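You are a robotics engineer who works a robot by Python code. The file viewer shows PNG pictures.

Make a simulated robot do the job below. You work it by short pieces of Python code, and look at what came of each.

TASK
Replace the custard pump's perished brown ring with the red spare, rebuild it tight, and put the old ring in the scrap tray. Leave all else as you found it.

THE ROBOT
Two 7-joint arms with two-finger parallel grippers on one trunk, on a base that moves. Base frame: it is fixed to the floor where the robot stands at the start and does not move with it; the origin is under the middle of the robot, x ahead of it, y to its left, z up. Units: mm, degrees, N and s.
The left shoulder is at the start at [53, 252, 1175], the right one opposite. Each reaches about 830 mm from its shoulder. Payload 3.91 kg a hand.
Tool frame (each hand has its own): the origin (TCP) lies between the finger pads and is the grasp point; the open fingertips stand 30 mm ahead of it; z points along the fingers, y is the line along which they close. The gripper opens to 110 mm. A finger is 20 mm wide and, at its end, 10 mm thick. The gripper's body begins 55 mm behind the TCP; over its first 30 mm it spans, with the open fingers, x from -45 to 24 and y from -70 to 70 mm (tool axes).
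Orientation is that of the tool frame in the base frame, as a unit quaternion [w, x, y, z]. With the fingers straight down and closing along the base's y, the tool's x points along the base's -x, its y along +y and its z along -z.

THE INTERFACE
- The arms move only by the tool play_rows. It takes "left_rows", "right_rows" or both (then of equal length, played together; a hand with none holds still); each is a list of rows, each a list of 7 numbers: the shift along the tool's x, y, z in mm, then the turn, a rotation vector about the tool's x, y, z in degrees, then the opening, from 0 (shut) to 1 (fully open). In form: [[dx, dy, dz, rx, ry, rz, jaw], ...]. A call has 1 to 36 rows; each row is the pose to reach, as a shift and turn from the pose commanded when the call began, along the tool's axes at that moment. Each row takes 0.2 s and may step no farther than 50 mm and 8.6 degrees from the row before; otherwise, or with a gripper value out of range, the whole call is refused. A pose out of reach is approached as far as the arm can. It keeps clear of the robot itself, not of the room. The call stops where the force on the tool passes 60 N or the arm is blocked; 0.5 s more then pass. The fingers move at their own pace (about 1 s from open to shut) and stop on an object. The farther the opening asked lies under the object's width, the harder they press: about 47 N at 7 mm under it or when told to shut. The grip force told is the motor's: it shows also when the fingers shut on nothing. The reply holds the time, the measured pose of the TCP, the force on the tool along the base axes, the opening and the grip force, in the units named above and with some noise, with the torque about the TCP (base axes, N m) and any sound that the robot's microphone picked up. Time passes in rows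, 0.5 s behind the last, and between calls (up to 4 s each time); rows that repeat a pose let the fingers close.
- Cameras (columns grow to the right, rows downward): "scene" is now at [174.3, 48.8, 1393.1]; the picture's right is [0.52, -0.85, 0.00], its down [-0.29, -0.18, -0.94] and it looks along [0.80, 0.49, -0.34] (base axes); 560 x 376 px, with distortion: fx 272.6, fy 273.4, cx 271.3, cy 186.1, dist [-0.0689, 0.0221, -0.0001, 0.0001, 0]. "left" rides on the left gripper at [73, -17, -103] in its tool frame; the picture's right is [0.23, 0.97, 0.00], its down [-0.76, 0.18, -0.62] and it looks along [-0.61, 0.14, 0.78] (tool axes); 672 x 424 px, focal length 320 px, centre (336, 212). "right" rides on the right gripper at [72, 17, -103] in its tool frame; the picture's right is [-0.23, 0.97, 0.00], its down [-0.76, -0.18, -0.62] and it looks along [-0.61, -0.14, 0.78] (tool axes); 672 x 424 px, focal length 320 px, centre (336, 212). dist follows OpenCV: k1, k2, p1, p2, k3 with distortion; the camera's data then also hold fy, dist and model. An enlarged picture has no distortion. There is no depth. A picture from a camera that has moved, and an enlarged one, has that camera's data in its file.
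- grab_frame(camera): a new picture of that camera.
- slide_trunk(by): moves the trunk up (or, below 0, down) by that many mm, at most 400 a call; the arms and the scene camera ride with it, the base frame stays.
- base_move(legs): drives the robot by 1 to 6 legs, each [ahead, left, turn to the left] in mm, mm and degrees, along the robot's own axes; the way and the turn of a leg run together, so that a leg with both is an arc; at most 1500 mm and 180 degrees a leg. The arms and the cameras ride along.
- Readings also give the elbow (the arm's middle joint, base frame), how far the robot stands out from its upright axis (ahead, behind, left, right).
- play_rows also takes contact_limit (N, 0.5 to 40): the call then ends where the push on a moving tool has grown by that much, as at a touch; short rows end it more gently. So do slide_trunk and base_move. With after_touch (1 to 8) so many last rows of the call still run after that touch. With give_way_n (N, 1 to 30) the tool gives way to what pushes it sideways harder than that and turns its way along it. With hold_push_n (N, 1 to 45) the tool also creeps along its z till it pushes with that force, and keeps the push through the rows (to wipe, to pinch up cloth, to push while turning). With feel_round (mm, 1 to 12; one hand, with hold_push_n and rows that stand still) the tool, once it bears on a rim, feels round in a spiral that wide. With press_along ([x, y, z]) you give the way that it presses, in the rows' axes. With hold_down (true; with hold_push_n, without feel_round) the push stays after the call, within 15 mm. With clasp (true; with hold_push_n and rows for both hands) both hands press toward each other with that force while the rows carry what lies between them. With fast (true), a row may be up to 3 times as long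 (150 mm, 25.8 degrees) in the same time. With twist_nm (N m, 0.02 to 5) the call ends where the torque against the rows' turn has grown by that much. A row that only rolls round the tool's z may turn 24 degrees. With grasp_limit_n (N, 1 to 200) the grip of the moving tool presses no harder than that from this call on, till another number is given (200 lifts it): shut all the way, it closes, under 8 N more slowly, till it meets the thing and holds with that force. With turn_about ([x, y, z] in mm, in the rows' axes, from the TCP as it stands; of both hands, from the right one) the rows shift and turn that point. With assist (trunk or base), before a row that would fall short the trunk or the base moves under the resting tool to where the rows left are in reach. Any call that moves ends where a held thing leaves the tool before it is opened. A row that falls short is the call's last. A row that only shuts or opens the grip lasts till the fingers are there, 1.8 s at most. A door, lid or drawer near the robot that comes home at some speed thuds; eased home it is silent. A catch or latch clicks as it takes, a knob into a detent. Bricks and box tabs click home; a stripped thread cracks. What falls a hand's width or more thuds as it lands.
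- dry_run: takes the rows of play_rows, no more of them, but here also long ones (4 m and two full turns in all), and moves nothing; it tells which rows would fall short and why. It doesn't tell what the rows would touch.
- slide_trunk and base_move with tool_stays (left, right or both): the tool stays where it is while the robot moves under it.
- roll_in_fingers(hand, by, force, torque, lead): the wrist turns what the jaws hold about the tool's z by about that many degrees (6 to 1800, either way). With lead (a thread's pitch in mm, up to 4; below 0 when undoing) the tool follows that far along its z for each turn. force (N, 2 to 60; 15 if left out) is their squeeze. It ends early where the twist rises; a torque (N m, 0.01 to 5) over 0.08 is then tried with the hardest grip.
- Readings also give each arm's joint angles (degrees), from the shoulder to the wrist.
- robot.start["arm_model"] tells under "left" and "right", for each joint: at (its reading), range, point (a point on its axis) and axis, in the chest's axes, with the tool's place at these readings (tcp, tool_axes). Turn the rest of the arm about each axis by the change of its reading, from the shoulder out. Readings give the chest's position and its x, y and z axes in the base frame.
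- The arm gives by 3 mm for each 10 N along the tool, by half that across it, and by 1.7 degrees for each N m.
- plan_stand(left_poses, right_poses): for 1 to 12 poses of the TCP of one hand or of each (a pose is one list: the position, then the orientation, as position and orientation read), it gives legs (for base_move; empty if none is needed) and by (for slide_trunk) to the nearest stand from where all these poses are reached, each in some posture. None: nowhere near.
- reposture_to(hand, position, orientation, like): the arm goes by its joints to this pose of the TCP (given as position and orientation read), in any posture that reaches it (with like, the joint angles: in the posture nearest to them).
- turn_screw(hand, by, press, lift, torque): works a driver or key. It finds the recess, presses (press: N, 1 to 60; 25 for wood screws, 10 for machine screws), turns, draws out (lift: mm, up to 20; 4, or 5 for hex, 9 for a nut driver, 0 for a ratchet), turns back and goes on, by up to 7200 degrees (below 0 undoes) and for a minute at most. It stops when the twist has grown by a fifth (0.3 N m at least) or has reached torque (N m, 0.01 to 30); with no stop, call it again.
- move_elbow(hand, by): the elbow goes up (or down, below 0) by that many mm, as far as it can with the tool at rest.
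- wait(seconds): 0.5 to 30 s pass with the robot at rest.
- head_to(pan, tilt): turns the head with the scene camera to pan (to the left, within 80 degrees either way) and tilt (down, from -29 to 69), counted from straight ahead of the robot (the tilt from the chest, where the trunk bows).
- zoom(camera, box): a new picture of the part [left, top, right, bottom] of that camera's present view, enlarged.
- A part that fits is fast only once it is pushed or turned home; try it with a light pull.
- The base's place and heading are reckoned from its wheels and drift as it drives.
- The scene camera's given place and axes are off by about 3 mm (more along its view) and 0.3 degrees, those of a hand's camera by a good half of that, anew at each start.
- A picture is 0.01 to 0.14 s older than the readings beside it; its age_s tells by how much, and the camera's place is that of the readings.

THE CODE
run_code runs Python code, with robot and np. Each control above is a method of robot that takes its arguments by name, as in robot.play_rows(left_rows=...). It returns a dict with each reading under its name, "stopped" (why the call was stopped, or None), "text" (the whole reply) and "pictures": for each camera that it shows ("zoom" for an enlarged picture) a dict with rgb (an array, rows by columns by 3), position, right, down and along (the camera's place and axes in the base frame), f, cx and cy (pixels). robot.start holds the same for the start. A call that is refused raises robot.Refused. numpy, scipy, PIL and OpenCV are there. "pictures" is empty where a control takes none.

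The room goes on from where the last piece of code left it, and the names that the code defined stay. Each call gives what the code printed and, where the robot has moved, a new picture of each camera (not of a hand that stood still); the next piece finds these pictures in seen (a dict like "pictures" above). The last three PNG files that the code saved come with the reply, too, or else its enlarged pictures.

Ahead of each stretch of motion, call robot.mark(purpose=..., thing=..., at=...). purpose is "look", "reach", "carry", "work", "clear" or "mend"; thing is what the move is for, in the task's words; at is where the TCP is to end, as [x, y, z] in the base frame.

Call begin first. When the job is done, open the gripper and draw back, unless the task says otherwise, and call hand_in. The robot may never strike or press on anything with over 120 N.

Request:
begin()

```text
The code runs in /workdir/runs/start0.
time_s: 0.0
left_position: [345.0, 506.4, 1247.1]
left_orientation: [0.0, -0.001, 1.0, -0.001]
left_contact_force: [0.7, 0.8, -0.2]
left_torque: [0.02, 0.02, 0.0]
left_grip_width: 109.9
left_grasp_force: 0.0
left_joint angles: [32.4, 118.1, 10.9, 97.4, 121.5, -105.5, 12.2]
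left_elbow: [56.2, 543.1, 1340.9]
right_position: [296.4, 37.3, 1278.0]
right_orientation: [0.001, -0.001, 1.0, 0.0]
right_contact_force: [0.8, -0.4, -0.1]
right_torque: [0.0, 0.0, -0.05]
right_grip_width: 110.1
right_grasp_force: 0.0
right_joint angles: [136.9, 0.9, -60.4, 94.9, -60.6, 114.9, -73.0]
right_elbow: [349.6, -228.7, 1324.4]
trunk travel left (down, up): [-435.0, 79.0]
robot x, y, heading: [2.1, 1.8, 0.2]
stands out: [423.0, 280.0, 615.0, 319.0]
chest position: [34.0, 0.6, 1183.2]
chest axes: [[0.9221, 0.0, -0.387], [0.0, 1.0, 0.0], [0.387, 0.0, 0.9221]]
head pan, tilt: [31.6, 20.1]
at 0 s; pictures: scene, right, left
```

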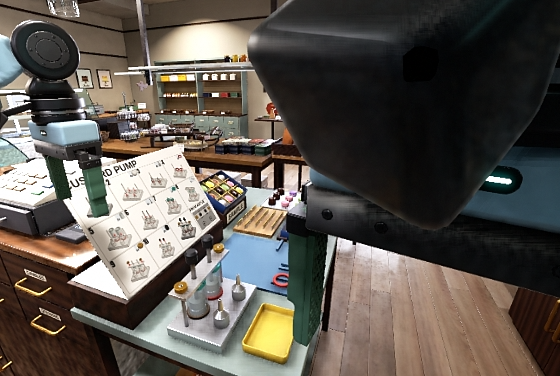

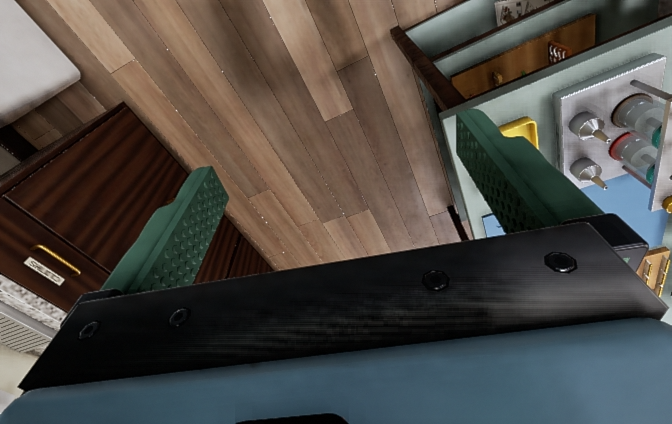

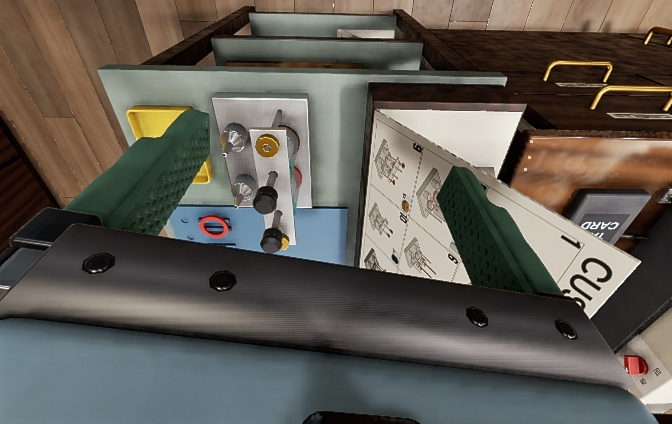

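```python
import numpy as np, json
from PIL import Image
print(robot.start.keys())
print(robot.start.get('text'))
print(json.dumps(robot.start['arm_model'], default=lambda o:o.tolist()))
for k,p in robot.start['pictures'].items():
    print(k,{a:b for a,b in p.items() if a!='rgb'})
r=robot.zoom(camera='scene', box=[60,135,230,305])
Image.fromarray(r['pictures']['zoom']['rgb']).save('z1.png')
print({a:(b if a!='rgb' else b.shape) for a,b in r['pictures']['zoom'].items()})
r=robot.zoom(camera='scene', box=[155,220,305,370])
Image.fromarray(r['pictures']['zoom']['rgb']).save('z2.png')
r=robot.zoom(camera='left', box=[180,80,340,270])
Image.fromarray(r['pictures']['zoom']['rgb']).save('z3.png')
```

```text
dict_keys(['stopped', 'text', 'time_s', 'left_position', 'left_orientation', 'left_contact_force', 'left_torque', 'left_grip_width', 'left_grasp_force', 'left_joint angles', 'left_elbow', 'right_position', 'right_orientation', 'right_contact_force', 'right_torque', 'right_grip_width', 'right_grasp_force', 'right_joint angles', 'right_elbow', 'trunk travel left (down, up)', 'robot x, y, heading', 'stands out', 'chest position', 'chest axes', 'head pan, tilt', 'pictures', 'arm_model'])
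time_s: 0.0
left_position: [345.0, 506.4, 1247.1]
left_orientation: [0.0, -0.001, 1.0, -0.001]
left_contact_force: [0.7, 0.8, -0.2]
left_torque: [0.02, 0.02, 0.0]
left_grip_width: 109.9
left_grasp_force: 0.0
left_joint angles: [32.4, 118.1, 10.9, 97.4, 121.5, -105.5, 12.2]
left_elbow: [56.2, 543.1, 1340.9]
right_position: [296.4, 37.3, 1278.0]
right_orientation: [0.001, -0.001, 1.0, 0.0]
right_contact_force: [0.8, -0.4, -0.1]
right_torque: [0.0, 0.0, -0.05]
right_grip_width: 110.1
right_grasp_force: 0.0
right_joint angles: [136.9, 0.9, -60.4, 94.9, -60.6, 114.9, -73.0]
right_elbow: [349.6, -228.7, 1324.4]
trunk travel left (down, up): [-435.0, 79.0]
robot x, y, heading: [2.1, 1.8, 0.2]
stands out: [423.0, 280.0, 615.0, 319.0]
chest position: [34.0, 0.6, 1183.2]
chest axes: [[0.9221, 0.0, -0.387], [0.0, 1.0, 0.0], [0.387, 0.0, 0.9221]]
head pan, tilt: [31.6, 20.1]
{"left": {"at": [32.42, 118.09, 10.91, 97.38, 121.49, -105.47, 12.19], "range": [[-66.0, 170.0], [-23.0, 147.0], [-147.0, 147.0], [2.0, 144.0], [-164.0, 164.0], [-115.0, 115.0], [-172.0, 172.0]], "point": [[20.0, 182.0, 0.0], [20.0, 252.0, 0.0], [-5.2, 340.1, 39.7], [-41.8, 542.9, 152.3], [28.8, 549.0, 226.7], [188.7, 506.9, 354.3], [210.0, 506.8, 303.6]], "axis": [[0.0, -1.0, 0.0], [0.8441, 0.0, 0.5361], [0.2524, -0.8822, -0.3975], [0.6242, 0.4624, -0.6298], [-0.7657, 0.2017, -0.6108], [-0.1935, -0.9778, -0.0803], [-0.387, 0.0009, 0.9221]], "slides": [false, false, false, false, false, false, false], "tcp": [262.2, 506.7, 179.1], "tool_axes": [[-0.9221, -0.0016, -0.387], [-0.0011, 1.0, -0.0014], [0.387, -0.0009, -0.9221]]}, "right": {"at": [136.93, 0.89, -60.36, 94.86, -60.61, 114.85, -72.96], "range": [[-66.0, 170.0], [-23.0, 147.0], [-147.0, 147.0], [2.0, 144.0], [-164.0, 164.0], [-115.0, 115.0], [-172.0, 172.0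]], "point": [[20.0, -182.0, 0.0], [20.0, -252.0, 0.0], [88.2, -253.6, 72.9], [236.7, -231.1, 253.5], [216.0, -144.1, 304.2], [130.6, 37.0, 363.6], [152.0, 37.1, 312.9]], "axis": [[0.0, -1.0, 0.0], [0.7305, 0.0, -0.6829], [0.6828, -0.0156, 0.7304], [-0.6402, -0.4946, 0.5879], [-0.4087, 0.8672, 0.2845], [-0.881, -0.2934, -0.3713], [0.3882, 0.0006, -0.9216]], "slides": [false, false, false, false, false, false, false], "tcp": [204.4, 37.1, 188.5], "tool_axes": [[-0.9216, -0.0004, -0.3882], [-0.0006, 1.0, 0.0004], [0.3882, 0.0006, -0.9216]]}}
scene {'position': array([ 174.3,   48.8, 1393.1]), 'right': array([ 0.5235, -0.852 ,  0.    ]), 'down': array([-0.2922, -0.1795, -0.9394]), 'along': array([ 0.8004,  0.4917, -0.3429]), 'f': 272.6, 'cx': 271.3, 'cy': 186.1, 'fy': 273.4, 'dist': array([-0.0689,  0.0221, -0.0001,  0.0001,  0.    ]), 'model': 'radial', 'age_s': 0.11}
right {'position': array([ 222.1,   53.8, 1380.9]), 'right': array([0.2242, 0.9745, 0.001 ]), 'down': array([ 0.7606, -0.1756,  0.625 ]), 'along': array([ 0.6092, -0.1395, -0.7806]), 'f': 319.8, 'cx': 336.0, 'cy': 212.0, 'age_s': 0.109}
left {'position': array([ 273.6,  490.1, 1350.7]), 'right': array([-0.2293,  0.9734, -0.0011]), 'down': array([0.7612, 0.18  , 0.623 ]), 'along': array([ 0.6066,  0.1419, -0.7823]), 'f': 319.8, 'cx': 336.0, 'cy': 212.0, 'age_s': 0.117}
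{'position': array([ 174.3,   48.8, 1393.1]), 'right': array([ 0.5235, -0.852 ,  0.    ]), 'down': array([-0.2922, -0.1795, -0.9394]), 'along': array([ 0.8004,  0.4917, -0.3429]), 'f': 578.6, 'cx': 558.2, 'cy': 112.1, 'age_s': 0.11, 'rgb': (375, 560, 3)}
at 0 s; pictures: z1.png, z2.png, z3.png
```

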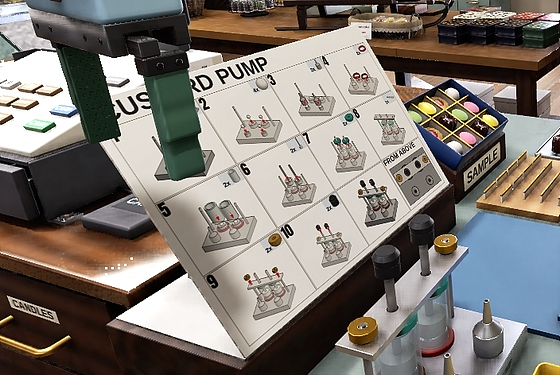

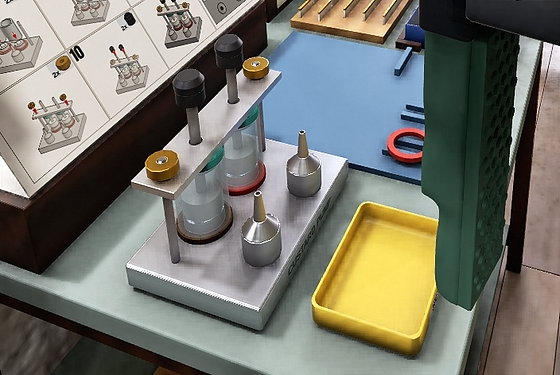

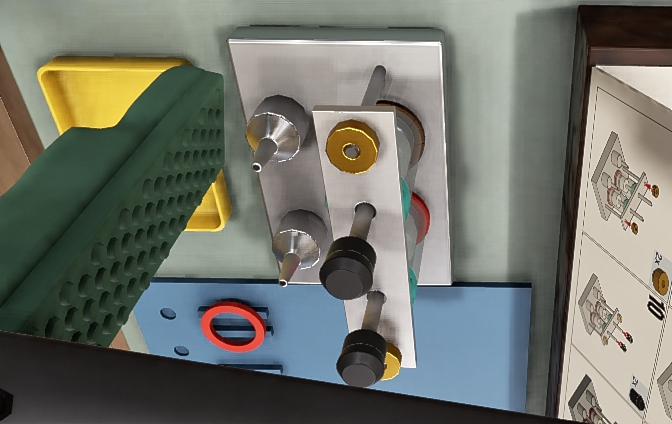

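```python
def Z(cam, box, name):
    r=robot.zoom(camera=cam, box=box)
    p=r['pictures']['zoom']
    Image.fromarray(p['rgb']).save(name)
    return p
Z('scene',[80,160,170,220],'z1.png')
Z('scene',[140,145,230,205],'z2.png')
Z('scene',[90,200,190,300],'z3.png')
```

```text
at 0 s; pictures: z1.png, z2.png, z3.png
```

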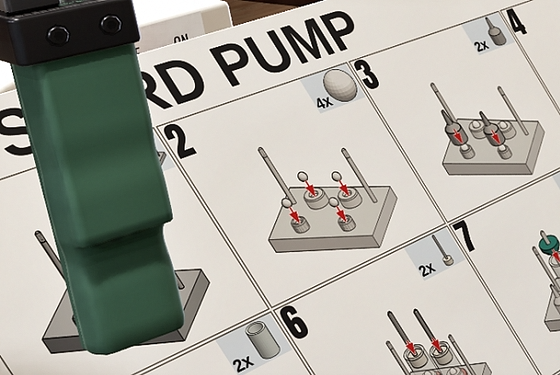

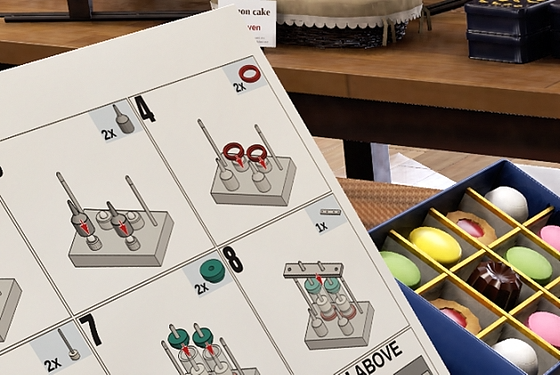

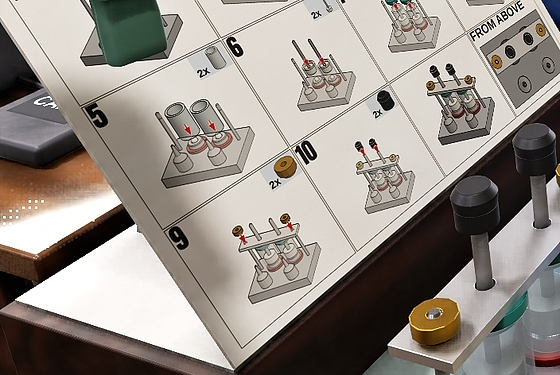

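```python
import cv2
def mosaic(cam, box, step=(80,54), scale=8):
    # pinhole mosaics in undistorted coordinates
    base=robot.grab_frame(camera=cam)['pictures'][cam]
    f0=base['f']*scale
    tiles=[]
    x=box[0]
    while x<box[2]:
        y=box[1]
        while y<box[3]:
            p=robot.zoom(camera=cam, box=[x,y,x+step[0]+10,y+step[1]+7])['pictures']['zoom']
            tiles.append(p)
            y+=step[1]
        x+=step[0]
    # extents
    lo=np.array([1e9,1e9]);hi=-lo
    for p in tiles:
        h,w=p['rgb'].shape[:2]
        a=(np.array([0,0])-[p['cx'],p['cy']])/p['f']*f0; b=(np.array([w,h])-[p['cx'],p['cy']])/p['f']*f0
        lo=np.minimum(lo,a);hi=np.maximum(hi,b)
    W,H=(hi-lo).astype(int)
    out=np.zeros((H,W,3),np.float32);cnt=np.zeros((H,W,1),np.float32)
    for p in tiles:
        s=f0/p['f']
        M=np.array([[s,0,-p['cx']*s-lo[0]],[0,s,-p['cy']*s-lo[1]]])
        h,w=p['rgb'].shape[:2]
        wt=np.zeros((h,w),np.float32);wt[3:-3,3:-3]=1
        im=cv2.warpAffine(p['rgb'].astype(np.float32),M,(W,H),flags=cv2.INTER_CUBIC)
        m=cv2.warpAffine(wt,M,(W,H))[...,None]
        out+=im*m;cnt+=m
    out=(out/np.maximum(cnt,1e-3)).clip(0,255).astype(np.uint8)
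    q=dict(tiles[0]);q['rgb']=out;q['f']=f0;q['cx']=-lo[0];q['cy']=-lo[1]
    return q
sheet=mosaic('scene',[65,140,225,300])
print(sheet['rgb'].shape)
Image.fromarray(sheet['rgb']).save('sheet.png')
```

```text
(1410, 1440, 3)
at 0 s; pictures: sheet.png
```

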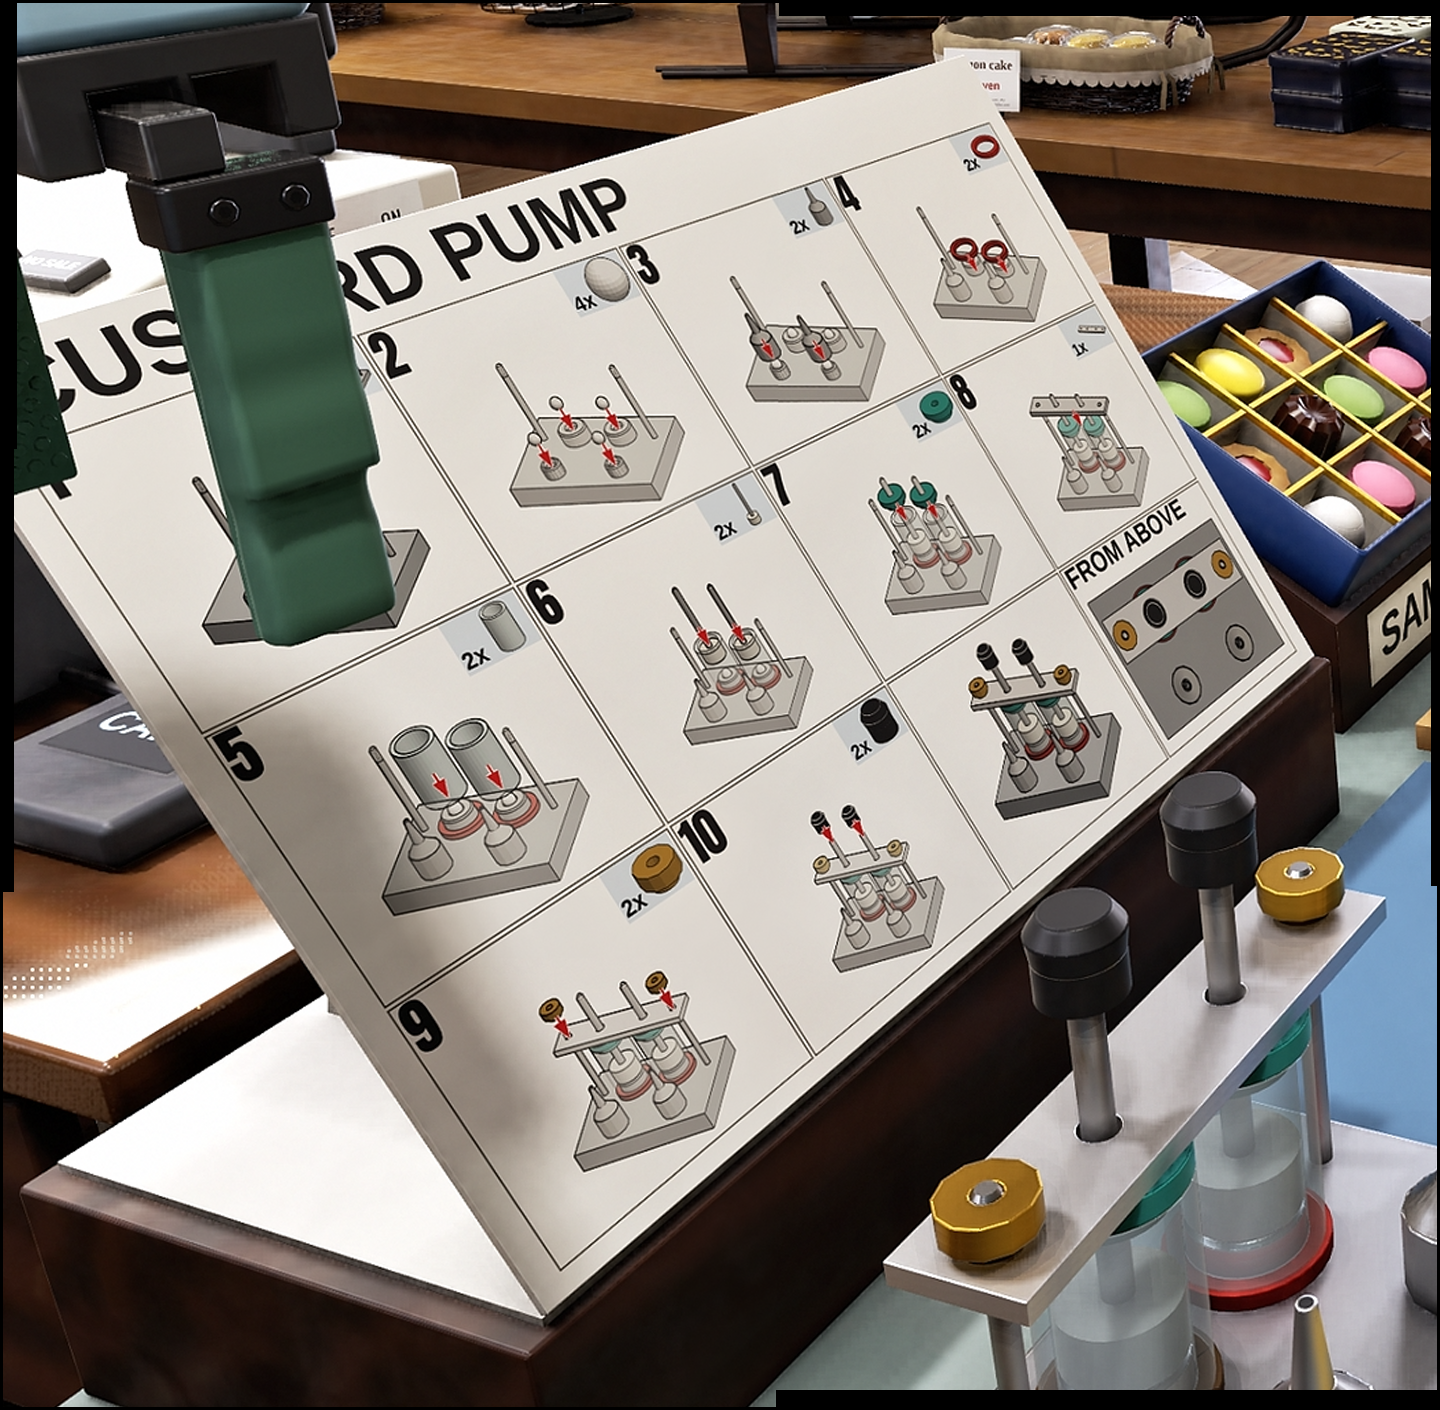

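```python
S0=mosaic('scene',[160,205,300,365],scale=7)
Image.fromarray(S0['rgb']).save('s0.png')
L0=mosaic('left',[120,85,350,265],step=(100,62),scale=6)
Image.fromarray(L0['rgb']).save('l0.png')
R0=mosaic('right',[470,40,660,220],step=(96,60),scale=6)
Image.fromarray(R0['rgb']).save('r0.png')
for q in (S0,L0,R0): print(q['rgb'].shape,q['f'],q['cx'],q['cy'])
```

```text
(1230, 1264, 3) 1908.2000000000003 825.9483695652175 -131.85347297459973
(1160, 1860, 3) 1918.8000000000002 1296.02727133132 763.2182423094642
(1121, 1212, 3) 1918.8000000000002 -803.394989871041 1031.974801126538
at 0 s; pictures: s0.png, l0.png, r0.png
```

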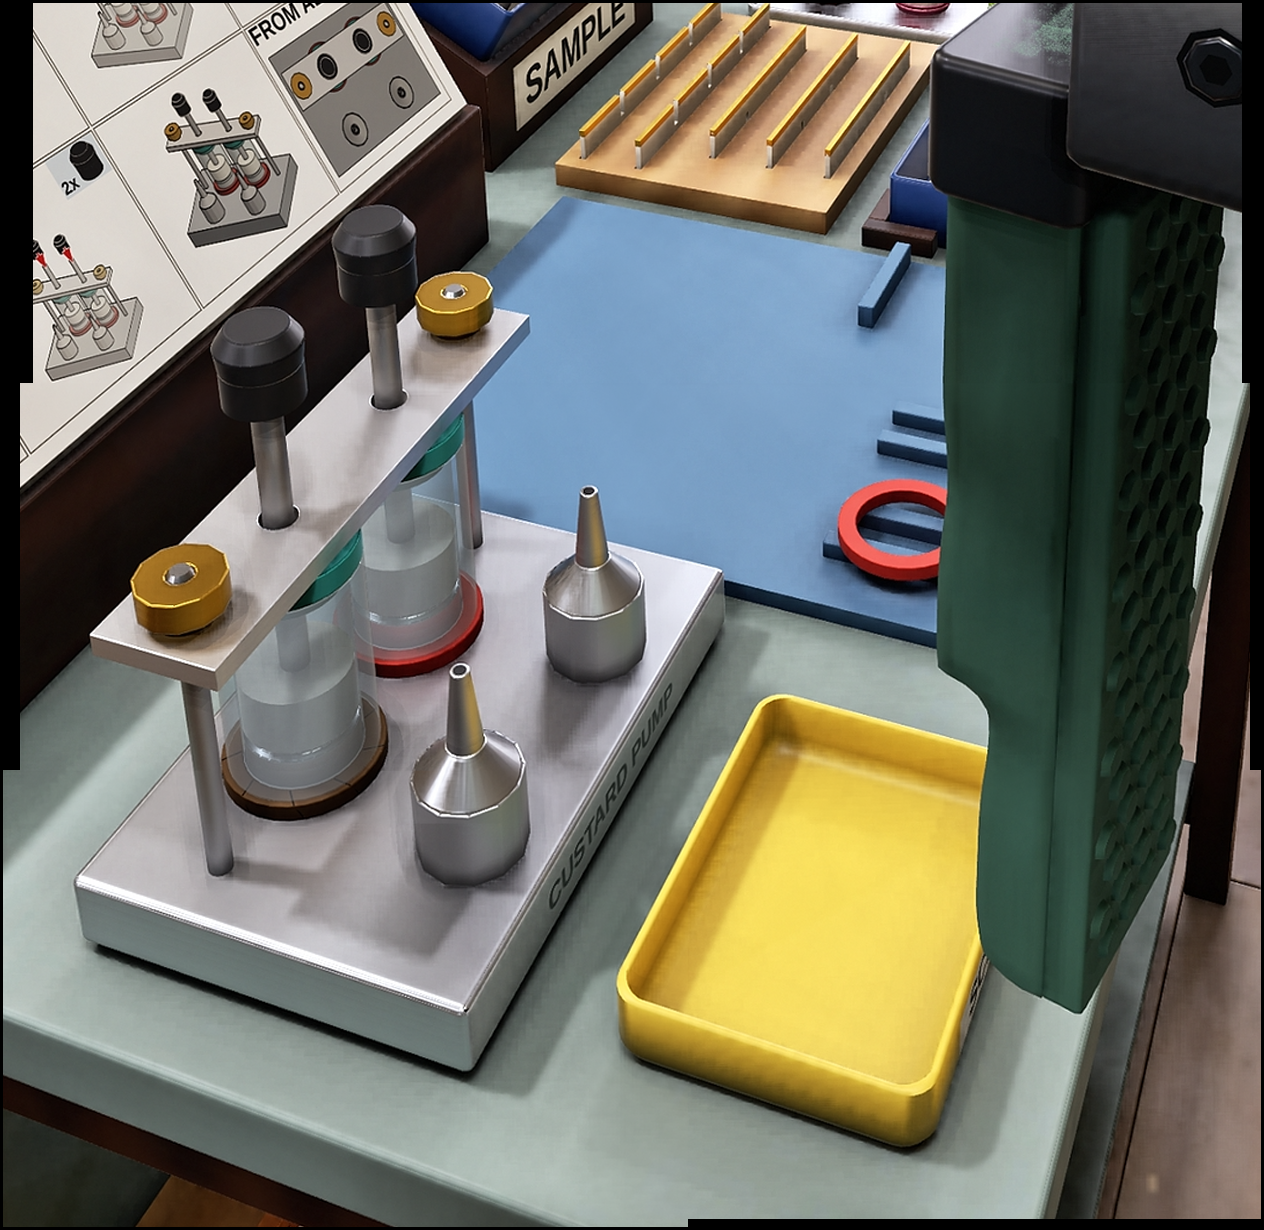

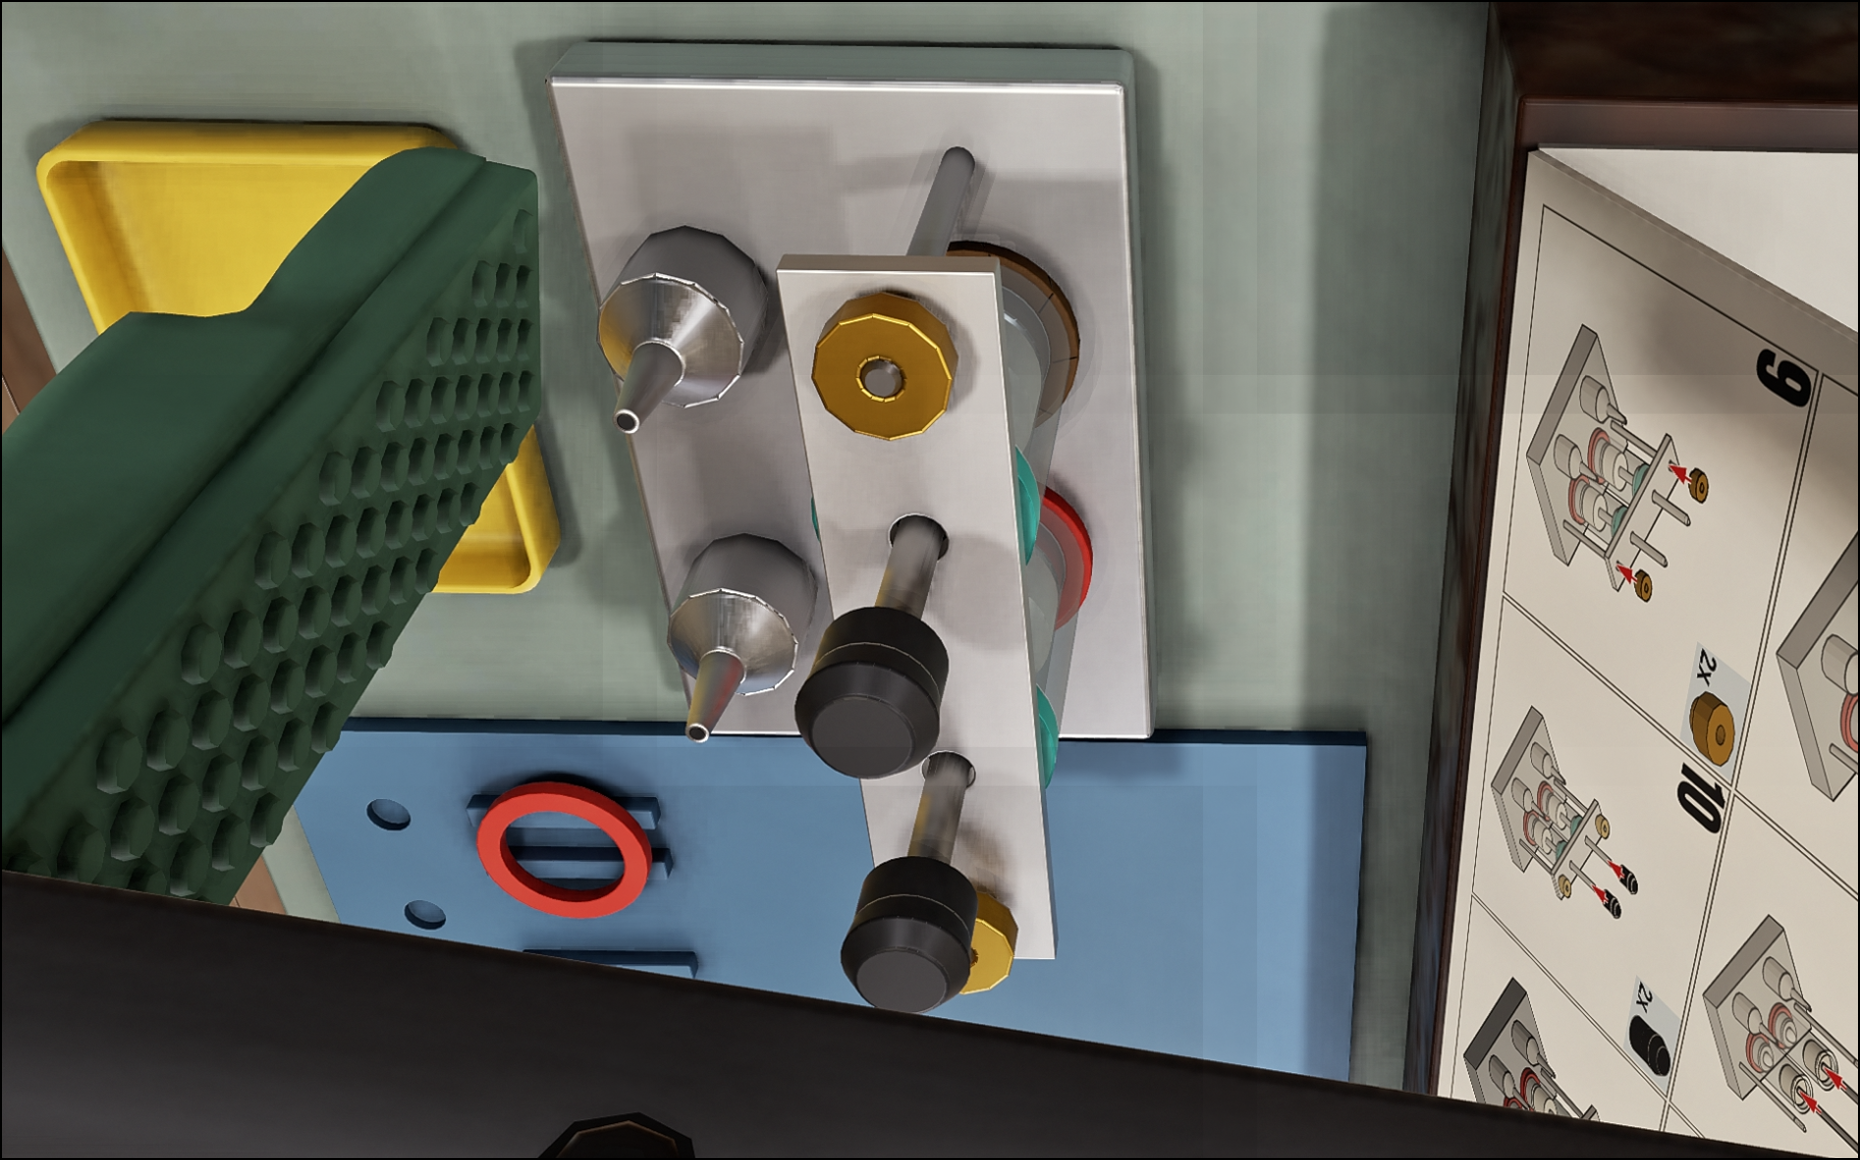

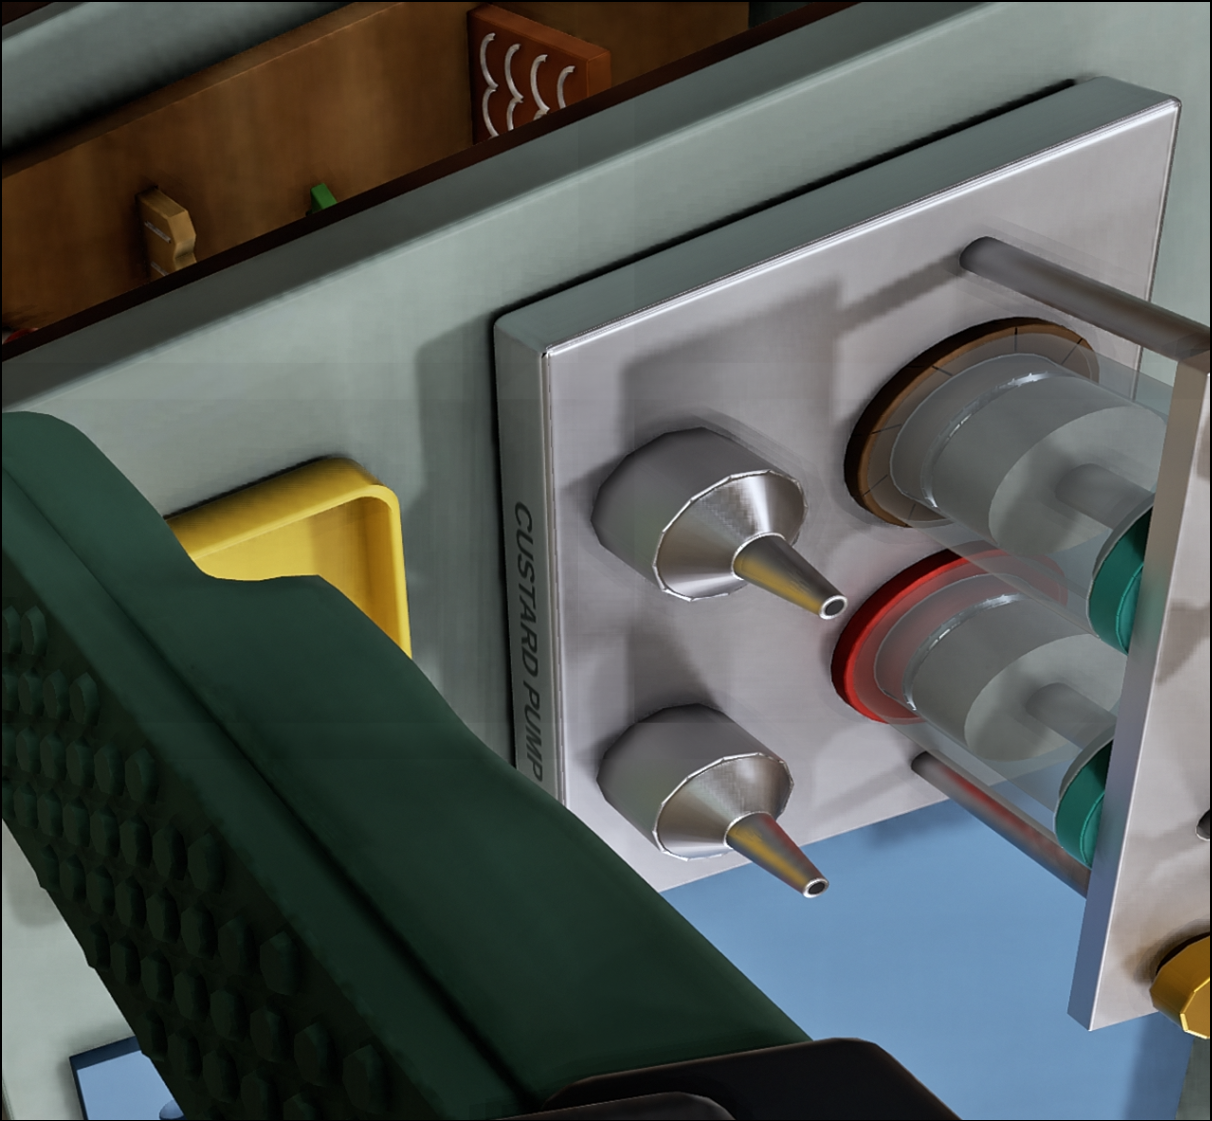

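```python
np.set_printoptions(precision=1,suppress=True,linewidth=160)
def ray(p,uv):
    d=p['along']+p['right']*(uv[0]-p['cx'])/p['f']+p['down']*(uv[1]-p['cy'])/p['f']
    return np.array(p['position'],float),d/np.linalg.norm(d)
def proj(p,X):
    v=np.asarray(X,float)-p['position']
    R=np.array([p['right'],p['down'],p['along']]).T
    c=np.linalg.solve(R,v.T).T
    return np.stack([p['cx']+p['f']*c[...,0]/c[...,2],p['cy']+p['f']*c[...,1]/c[...,2]],-1)
def tri(*obs):
    A=np.zeros((3,3));b=np.zeros(3)
    rs=[ray(p,uv) for p,uv in obs]
    for o,d in rs:
        M=np.eye(3)-np.outer(d,d);A+=M;b+=M@o
    X=np.linalg.solve(A,b)
    return X,np.array([np.linalg.norm(np.cross(X-o,d)) for o,d in rs])
def onz(p,uv,z):
    o,d=ray(p,uv);return o+d*(z-o[2])/d[2]
pts={
'nozA tip':[(S0,(459,670)),(L0,(627,420)),(R0,(833,605))],
'nozB tip':[(S0,(589,491)),(L0,(698,733)),(R0,(816,886))],
'base c near-right':[(S0,(467,1010)),(L0,(550,82)),(R0,(547,352))],
'base c near-left':[(S0,(76,881)),(L0,(1124,88)),(R0,(1177,103))],
'nutA stud top':[(S0,(180,571)),(L0,(881,379))],
'knobA top':[(S0,(257,325)),(L0,(861,735))],
'knobB top':[(S0,(373,221)),(L0,(901,980))],
'bridge near right top':[(S0,(216,673)),(L0,(777,269))],
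'bridge near left top':[(S0,(91,635)),(L0,(994,273))],
'bridge far right top':[(S0,(529,316)),(R0,(1091,1030))],
'holeA':[(S0,(279,517)),(L0,(919,540))],
'holeB':[(S0,(389,400)),(L0,(948,772))],
'studA foot':[(S0,(220,868)),(L0,(958,162)),(R0,(980,257))],
'spare top':[(S0,(902,523)),(L0,(564,851))],
'mat near left':[(L0,(1366,745))],
}
for k,o in pts.items():
    if len(o)>1: print(k,*tri(*o))
```

```text
nozA tip [513.3 389.7 959.3] [0.2 1.2 1.4]
nozB tip [601.4 409.  959.2] [0.4 1.1 1.5]
base c near-right [467.7 352.2 889.5] [0.4 1.4 1.4]
base c near-left [437.7 486.2 889.5] [0.4 1.3 1. ]
nutA stud top [ 464.7  450.4 1005.8] [0.5 0.5]
knobA top [ 510.7  460.3 1060.7] [0.1 0.1]
knobB top [ 575.3  474.5 1060.3] [0.1 0.1]
bridge near right top [454.3 425.8 988.5] [0.8 0.8]
bridge near left top [445.  468.2 989.2] [0.7 0.7]
bridge far right top [ 614.6  443.  1011.8] [0.1 0.1]
holeA [511.  460.5 989.3] [0.6 0.6]
holeB [575.3 474.5 989.1] [0.5 0.5]
studA foot [464.  450.  892.2] [1.  1.2 0.3]
spare top [726.9 352.6 882.7] [0.4 0.4]
at 0 s; pictures: none, as the robot has not moved
```

```python
pts={
'base bottom near-right':[(S0,(470,1072)),(R0,(494,320))],
'tray far-left top':[(S0,(768,697)),(L0,(532,588))],
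'rib1 left top':[(S0,(823,543)),(L0,(660,812))],
}
for k,o in pts.items():
    if len(o)>1: print(k,*tri(*o))
P0=robot.start['pictures']
def undist_pic(p):
    if 'dist' not in p: return p
    K=np.array([[p['f'],0,p['cx']],[0,p['fy'],p['cy']],[0,0,1]])
    K2=np.array([[p['f'],0,p['cx']+30],[0,p['f'],p['cy']+20],[0,0,1]])
    m=cv2.initUndistortRectifyMap(K,np.array(p['dist']),None,K2,(620,416),cv2.CV_32FC1)
    q={k:v for k,v in p.items() if k not in('dist','fy')}
    q['rgb']=cv2.remap(p['rgb'],m[0],m[1],cv2.INTER_CUBIC);q['cx']+=30;q['cy']+=20
    return q
def ortho(p,z,xr,yr,res,grid=100):
    p=undist_pic(p)
    xs=np.arange(xr[1],xr[0],-res);ys=np.arange(yr[1],yr[0],-res)
    X,Y=np.meshgrid(xs,ys,indexing='ij')
    P=np.stack([X,Y,np.full_like(X,z,dtype=float)],-1).reshape(-1,3)
    uv=proj(p,P).reshape(X.shape+(2,)).astype(np.float32)
    front=((P-p['position'])@p['along']>0).reshape(X.shape)
    im=cv2.remap(p['rgb'],uv[...,0],uv[...,1],cv2.INTER_LINEAR)
    im[~front]=0
    im=np.ascontiguousarray(im)
    if grid:
        for x in np.arange(np.ceil(xr[0]/grid)*grid,xr[1],grid):
            r=int((xr[1]-x)/res);cv2.line(im,(0,r),(im.shape[1],r),(255,255,0),1);cv2.putText(im,str(int(x)),(2,r-2),0,0.4,(255,0,255),1)
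        for y in np.arange(np.ceil(yr[0]/grid)*grid,yr[1],grid):
            c=int((yr[1]-y)/res);cv2.line(im,(c,0),(c,im.shape[0]),(255,255,0),1);cv2.putText(im,str(int(y)),(c+2,12),0,0.4,(255,0,255),1)
    return im
a=ortho(P0['scene'],865,(300,1300),(100,800),1.2);b=ortho(P0['left'],865,(300,1300),(100,800),1.2)
Image.fromarray(np.hstack([a,b])).save('o1.png')
a=ortho(P0['scene'],0,(-200,2200),(-1400,800),3.2,200);b=ortho(P0['right'],0,(-200,2200),(-1400,800),3.2,200)
Image.fromarray(np.hstack([a,b])).save('o2.png')
G0=mosaic('scene',[0,20,140,220],scale=5)
Image.fromarray(G0['rgb']).save('g0.png')
```

```text
base bottom near-right [461.8 346.8 874.1] [0.1 0.1]
tray far-left top [619.5 345.5 886.8] [1.4 1.4]
rib1 left top [711.6 380.2 872.4] [0.2 0.2]
at 0 s; pictures: o1.png, o2.png, g0.png
```

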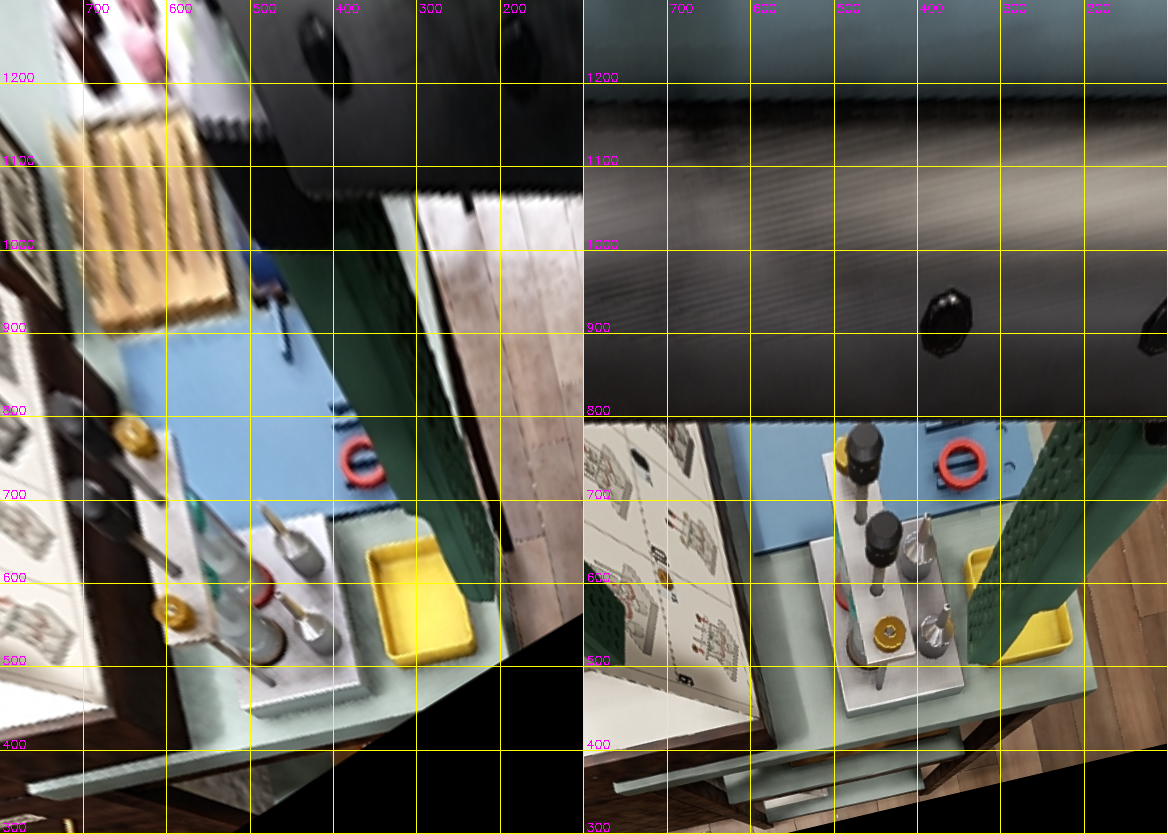

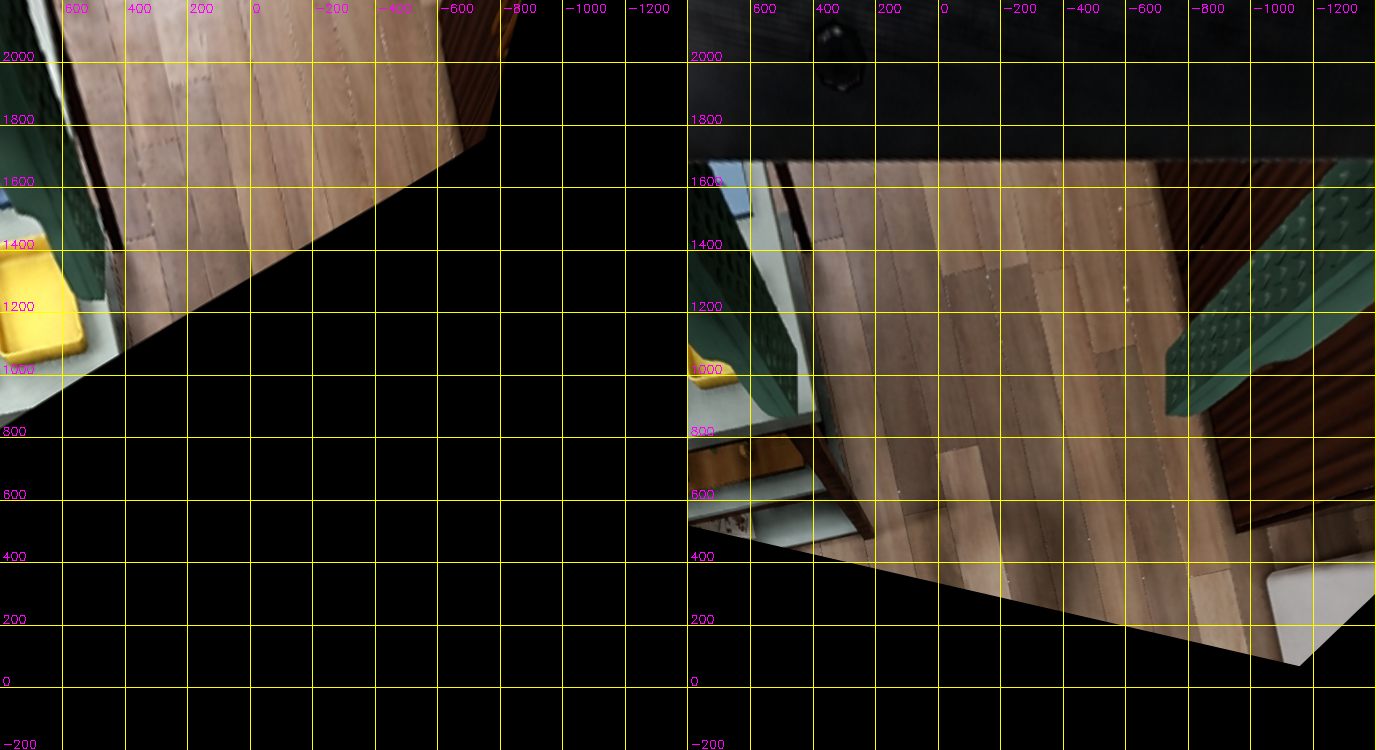

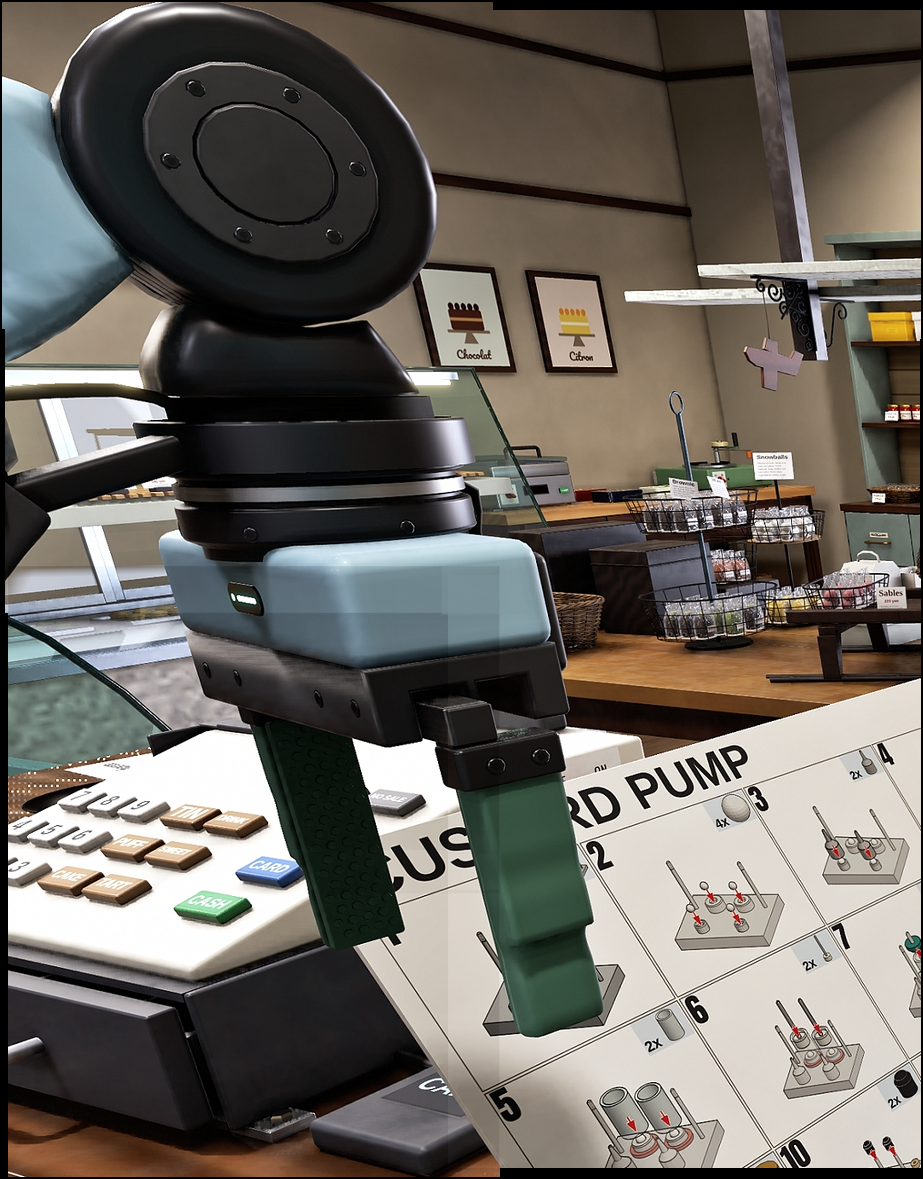

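```python
from scipy.spatial.transform import Rotation as Rot
from scipy.optimize import least_squares
TH=np.radians(12.4)
U=np.array([np.cos(TH),np.sin(TH),0]);V=np.array([-np.sin(TH),np.cos(TH),0]);ZZ=np.array([0,0,1.])
def T2B(u,v,z): return u*U+v*V+z*ZZ
def B2T(X): X=np.asarray(X);return np.array([X@U,X@V,X@ZZ])
def Rdown(yaw):
    # yaw: heading of the tool's -x (camera looks that way), base frame
    c,s=np.cos(np.radians(yaw)),np.sin(np.radians(yaw))
    return np.array([[-c,-s,0],[-s,c,0],[0,0,-1.]]).T
def R2q(R):
    q=Rot.from_matrix(R).as_quat();return [q[3],q[0],q[1],q[2]]
def q2R(q): return Rot.from_quat([q[1],q[2],q[3],q[0]]).as_matrix()
for z in (700,800,900,1000,1100,1200):
    r=robot.plan_stand(right_poses=[[1500,-252,z]+R2q(Rdown(0))])
    print(z,r['text'] if isinstance(r,dict) else r)
for x in (650,700,750,800,850):
    for z in (920,1150):
        r=robot.plan_stand(right_poses=[[x,-252,z]+R2q(Rdown(0))])
        print(x,z,r['text'])
```

```text
700 legs: [[900.0, 0.0, 0.0]]
by: -200.0
800 legs: [[975.0, 0.0, 0.0]]
by: 0.0
900 legs: [[975.0, 0.0, 0.0]]
by: 0.0
1000 legs: [[975.0, 0.0, 0.0]]
by: 0.0
1100 legs: [[975.0, 0.0, 0.0]]
by: 0.0
1200 legs: [[975.0, 0.0, 0.0]]
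by: 0.0
650 920 legs: [[75.0, 0.0, 0.0]]
by: -100.0
650 1150 legs: [[150.0, 0.0, 0.0]]
by: 0.0
700 920 legs: [[150.0, 0.0, 0.0]]
by: 0.0
700 1150 legs: [[225.0, 0.0, 0.0]]
by: 0.0
750 920 legs: [[225.0, 0.0, 0.0]]
by: 0.0
750 1150 legs: [[225.0, 0.0, 0.0]]
by: 0.0
800 920 legs: [[225.0, 0.0, 0.0]]
by: -100.0
800 1150 legs: [[300.0, -75.0, 0.0]]
by: 0.0
850 920 legs: [[300.0, -75.0, 0.0]]
by: 0.0
850 1150 legs: [[375.0, -75.0, 0.0]]
by: 0.0
at 0 s; pictures: scene
```

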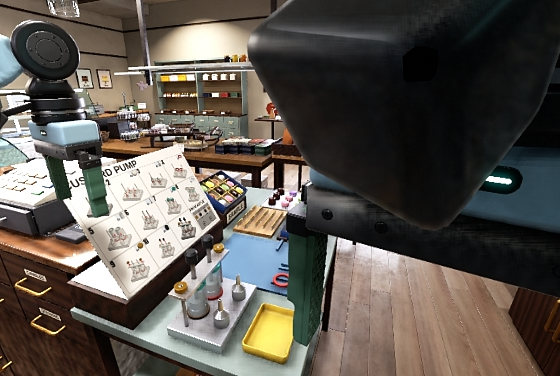

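```python
ST=dict(robot.start)
def pose(h,r=None):
    r=r or ST
    return np.array(r[h+'_position'],float),q2R(r[h+'_orientation'])
def row(P0,R0,P,R,jaw):
    return list(R0.T@(np.asarray(P)-P0))+list(np.degrees(Rot.from_matrix(R0.T@R).as_rotvec()))+[float(jaw)]
p0,r0=pose('right')
for (x,y,z) in [(560,-252,920),(600,-252,920),(640,-252,920),(680,-252,920),(600,-252,1150),(640,-252,1150),(680,-252,1150),(560,-50,1100),(600,-50,1100),(600,-50,920)]:
    r=robot.dry_run(right_rows=[row(p0,r0,(x,y,z),Rdown(0),1)])
    print((x,y,z),r['text'])
AM=robot.start['arm_model']
def fk(h,q):
    m=AM[h];R=np.eye(3);t=np.zeros(3);pts=[]
    for i in range(7):
        a=np.array(m['axis'][i]);a=a/np.linalg.norm(a);p=np.array(m['point'][i])
        pts.append(R@p+t)
        Ri=Rot.from_rotvec(a*np.radians(q[i]-m['at'][i])).as_matrix()
        t=R@(p-Ri@p)+t;R=R@Ri
    return R@np.array(m['tcp'])+t,R@np.array(m['tool_axes']).T,np.array(pts)
def ik(h,P,R,q0,chestp=None,chestR=None,w=0.02):
    chestp=np.array(ST['chest position']) if chestp is None else chestp
    chestR=np.array(ST['chest axes']).T if chestR is None else chestR
    Pc=chestR.T@(P-chestp);Rc=chestR.T@R
    rg=np.array(AM[h]['range']);mid=rg.mean(1);half=(rg[:,1]-rg[:,0])/2
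    def f(q):
        p,r,_=fk(h,q)
        return np.r_[p-Pc,200*Rot.from_matrix(r@Rc.T).as_rotvec(),w*50*((q-mid)/half)**3]
    s=least_squares(f,np.clip(q0,rg[:,0]+.1,rg[:,1]-.1),bounds=(rg[:,0],rg[:,1]))
    return s.x,np.linalg.norm(s.fun[:6])
```

```text
(560, -252, 920) every row is in reach
(600, -252, 920) every row is in reach
(640, -252, 920) every row is in reach
(680, -252, 920) every row is in reach
(600, -252, 1150) every row is in reach
(640, -252, 1150) every row is in reach
(680, -252, 1150) right hand would fall short: row 1 (row 1: joint 7 at its end (1 is at the shoulder); short by 5.0 mm and 0.0 degrees; no clear posture reaches the last pose from here; it does with the base 100.0 mm ahead and 0.0 to the left; it does with the tool turned by [21.0, -21.0, 0.0] degrees about the base axes; with assist the robot looks for a place from which the rows are in reach)
(560, -50, 1100) every row is in reach
(600, -50, 1100) every row is in reach
(600, -50, 920) every row is in reach
at 0 s; pictures: scene
```

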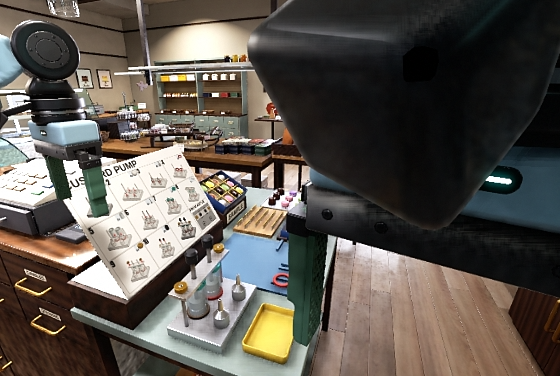

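```python
G1=mosaic('scene',[0,60,110,220],step=(60,40),scale=8)
pl,Rl=pose('left')
def draw(p,polys,col=(255,0,255),im=None,th=1):
    im=np.ascontiguousarray(p['rgb'].copy()) if im is None else im
    for poly in polys:
        uv=proj(p,np.array(poly))
        cv2.polylines(im,[np.round(uv*16).astype(np.int32)],False,col,th,cv2.LINE_AA,4)
    return im
def rect(x0,x1,y0,y1,z): return np.array([[x0,y0,z],[x1,y0,z],[x1,y1,z],[x0,y1,z],[x0,y0,z]],float)
def circ(c,r,n=48):
    a=np.linspace(0,2*np.pi,n+1);return np.asarray(c,float)+r*np.stack([np.cos(a),np.sin(a),0*a],1)
W=lambda A:(Rl@np.array(A).T).T+pl
polys=[W(rect(-10,10,-65,-55,30)),W(rect(-10,10,55,65,30)),W(rect(-20,20,-60,60,-55)),W(rect(-24,24,-60,60,-90)),W(circ((0,0,-105),40)),W(rect(-12,12,-72,-55,-40))]
im=draw(G1,polys)
Image.fromarray(im).save('g1.png')
G2=mosaic('scene',[240,0,540,370],step=(150,100),scale=3)
pr,Rr=pose('right')
W=lambda A:(Rr@np.array(A).T).T+pr
polys=[W(rect(-10,10,55,65,30)),W(rect(-20,20,-20,60,-55)),W(rect(-24,24,-20,60,-90)),W(circ((72,17,-103),3))]
Image.fromarray(draw(G2,polys)).save('g2.png')
```

```text
Traceback (most recent call last):
  File "code9", line 17, in <module>
    G2=mosaic('scene',[240,0,540,370],step=(150,100),scale=3)
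  File "code3", line 12, in mosaic
    p=robot.zoom(camera=cam, box=[x,y,x+step[0]+10,y+step[1]+7])['pictures']['zoom']
      ~~~~~~~~~~^^^^^^^^^^^^^^^^^^^^^^^^^^^^^^^^^^^^^^^^^^^^^^^^
Refused: 407 is not a number from 0 to 376
at 0 s; pictures: g1.png
```

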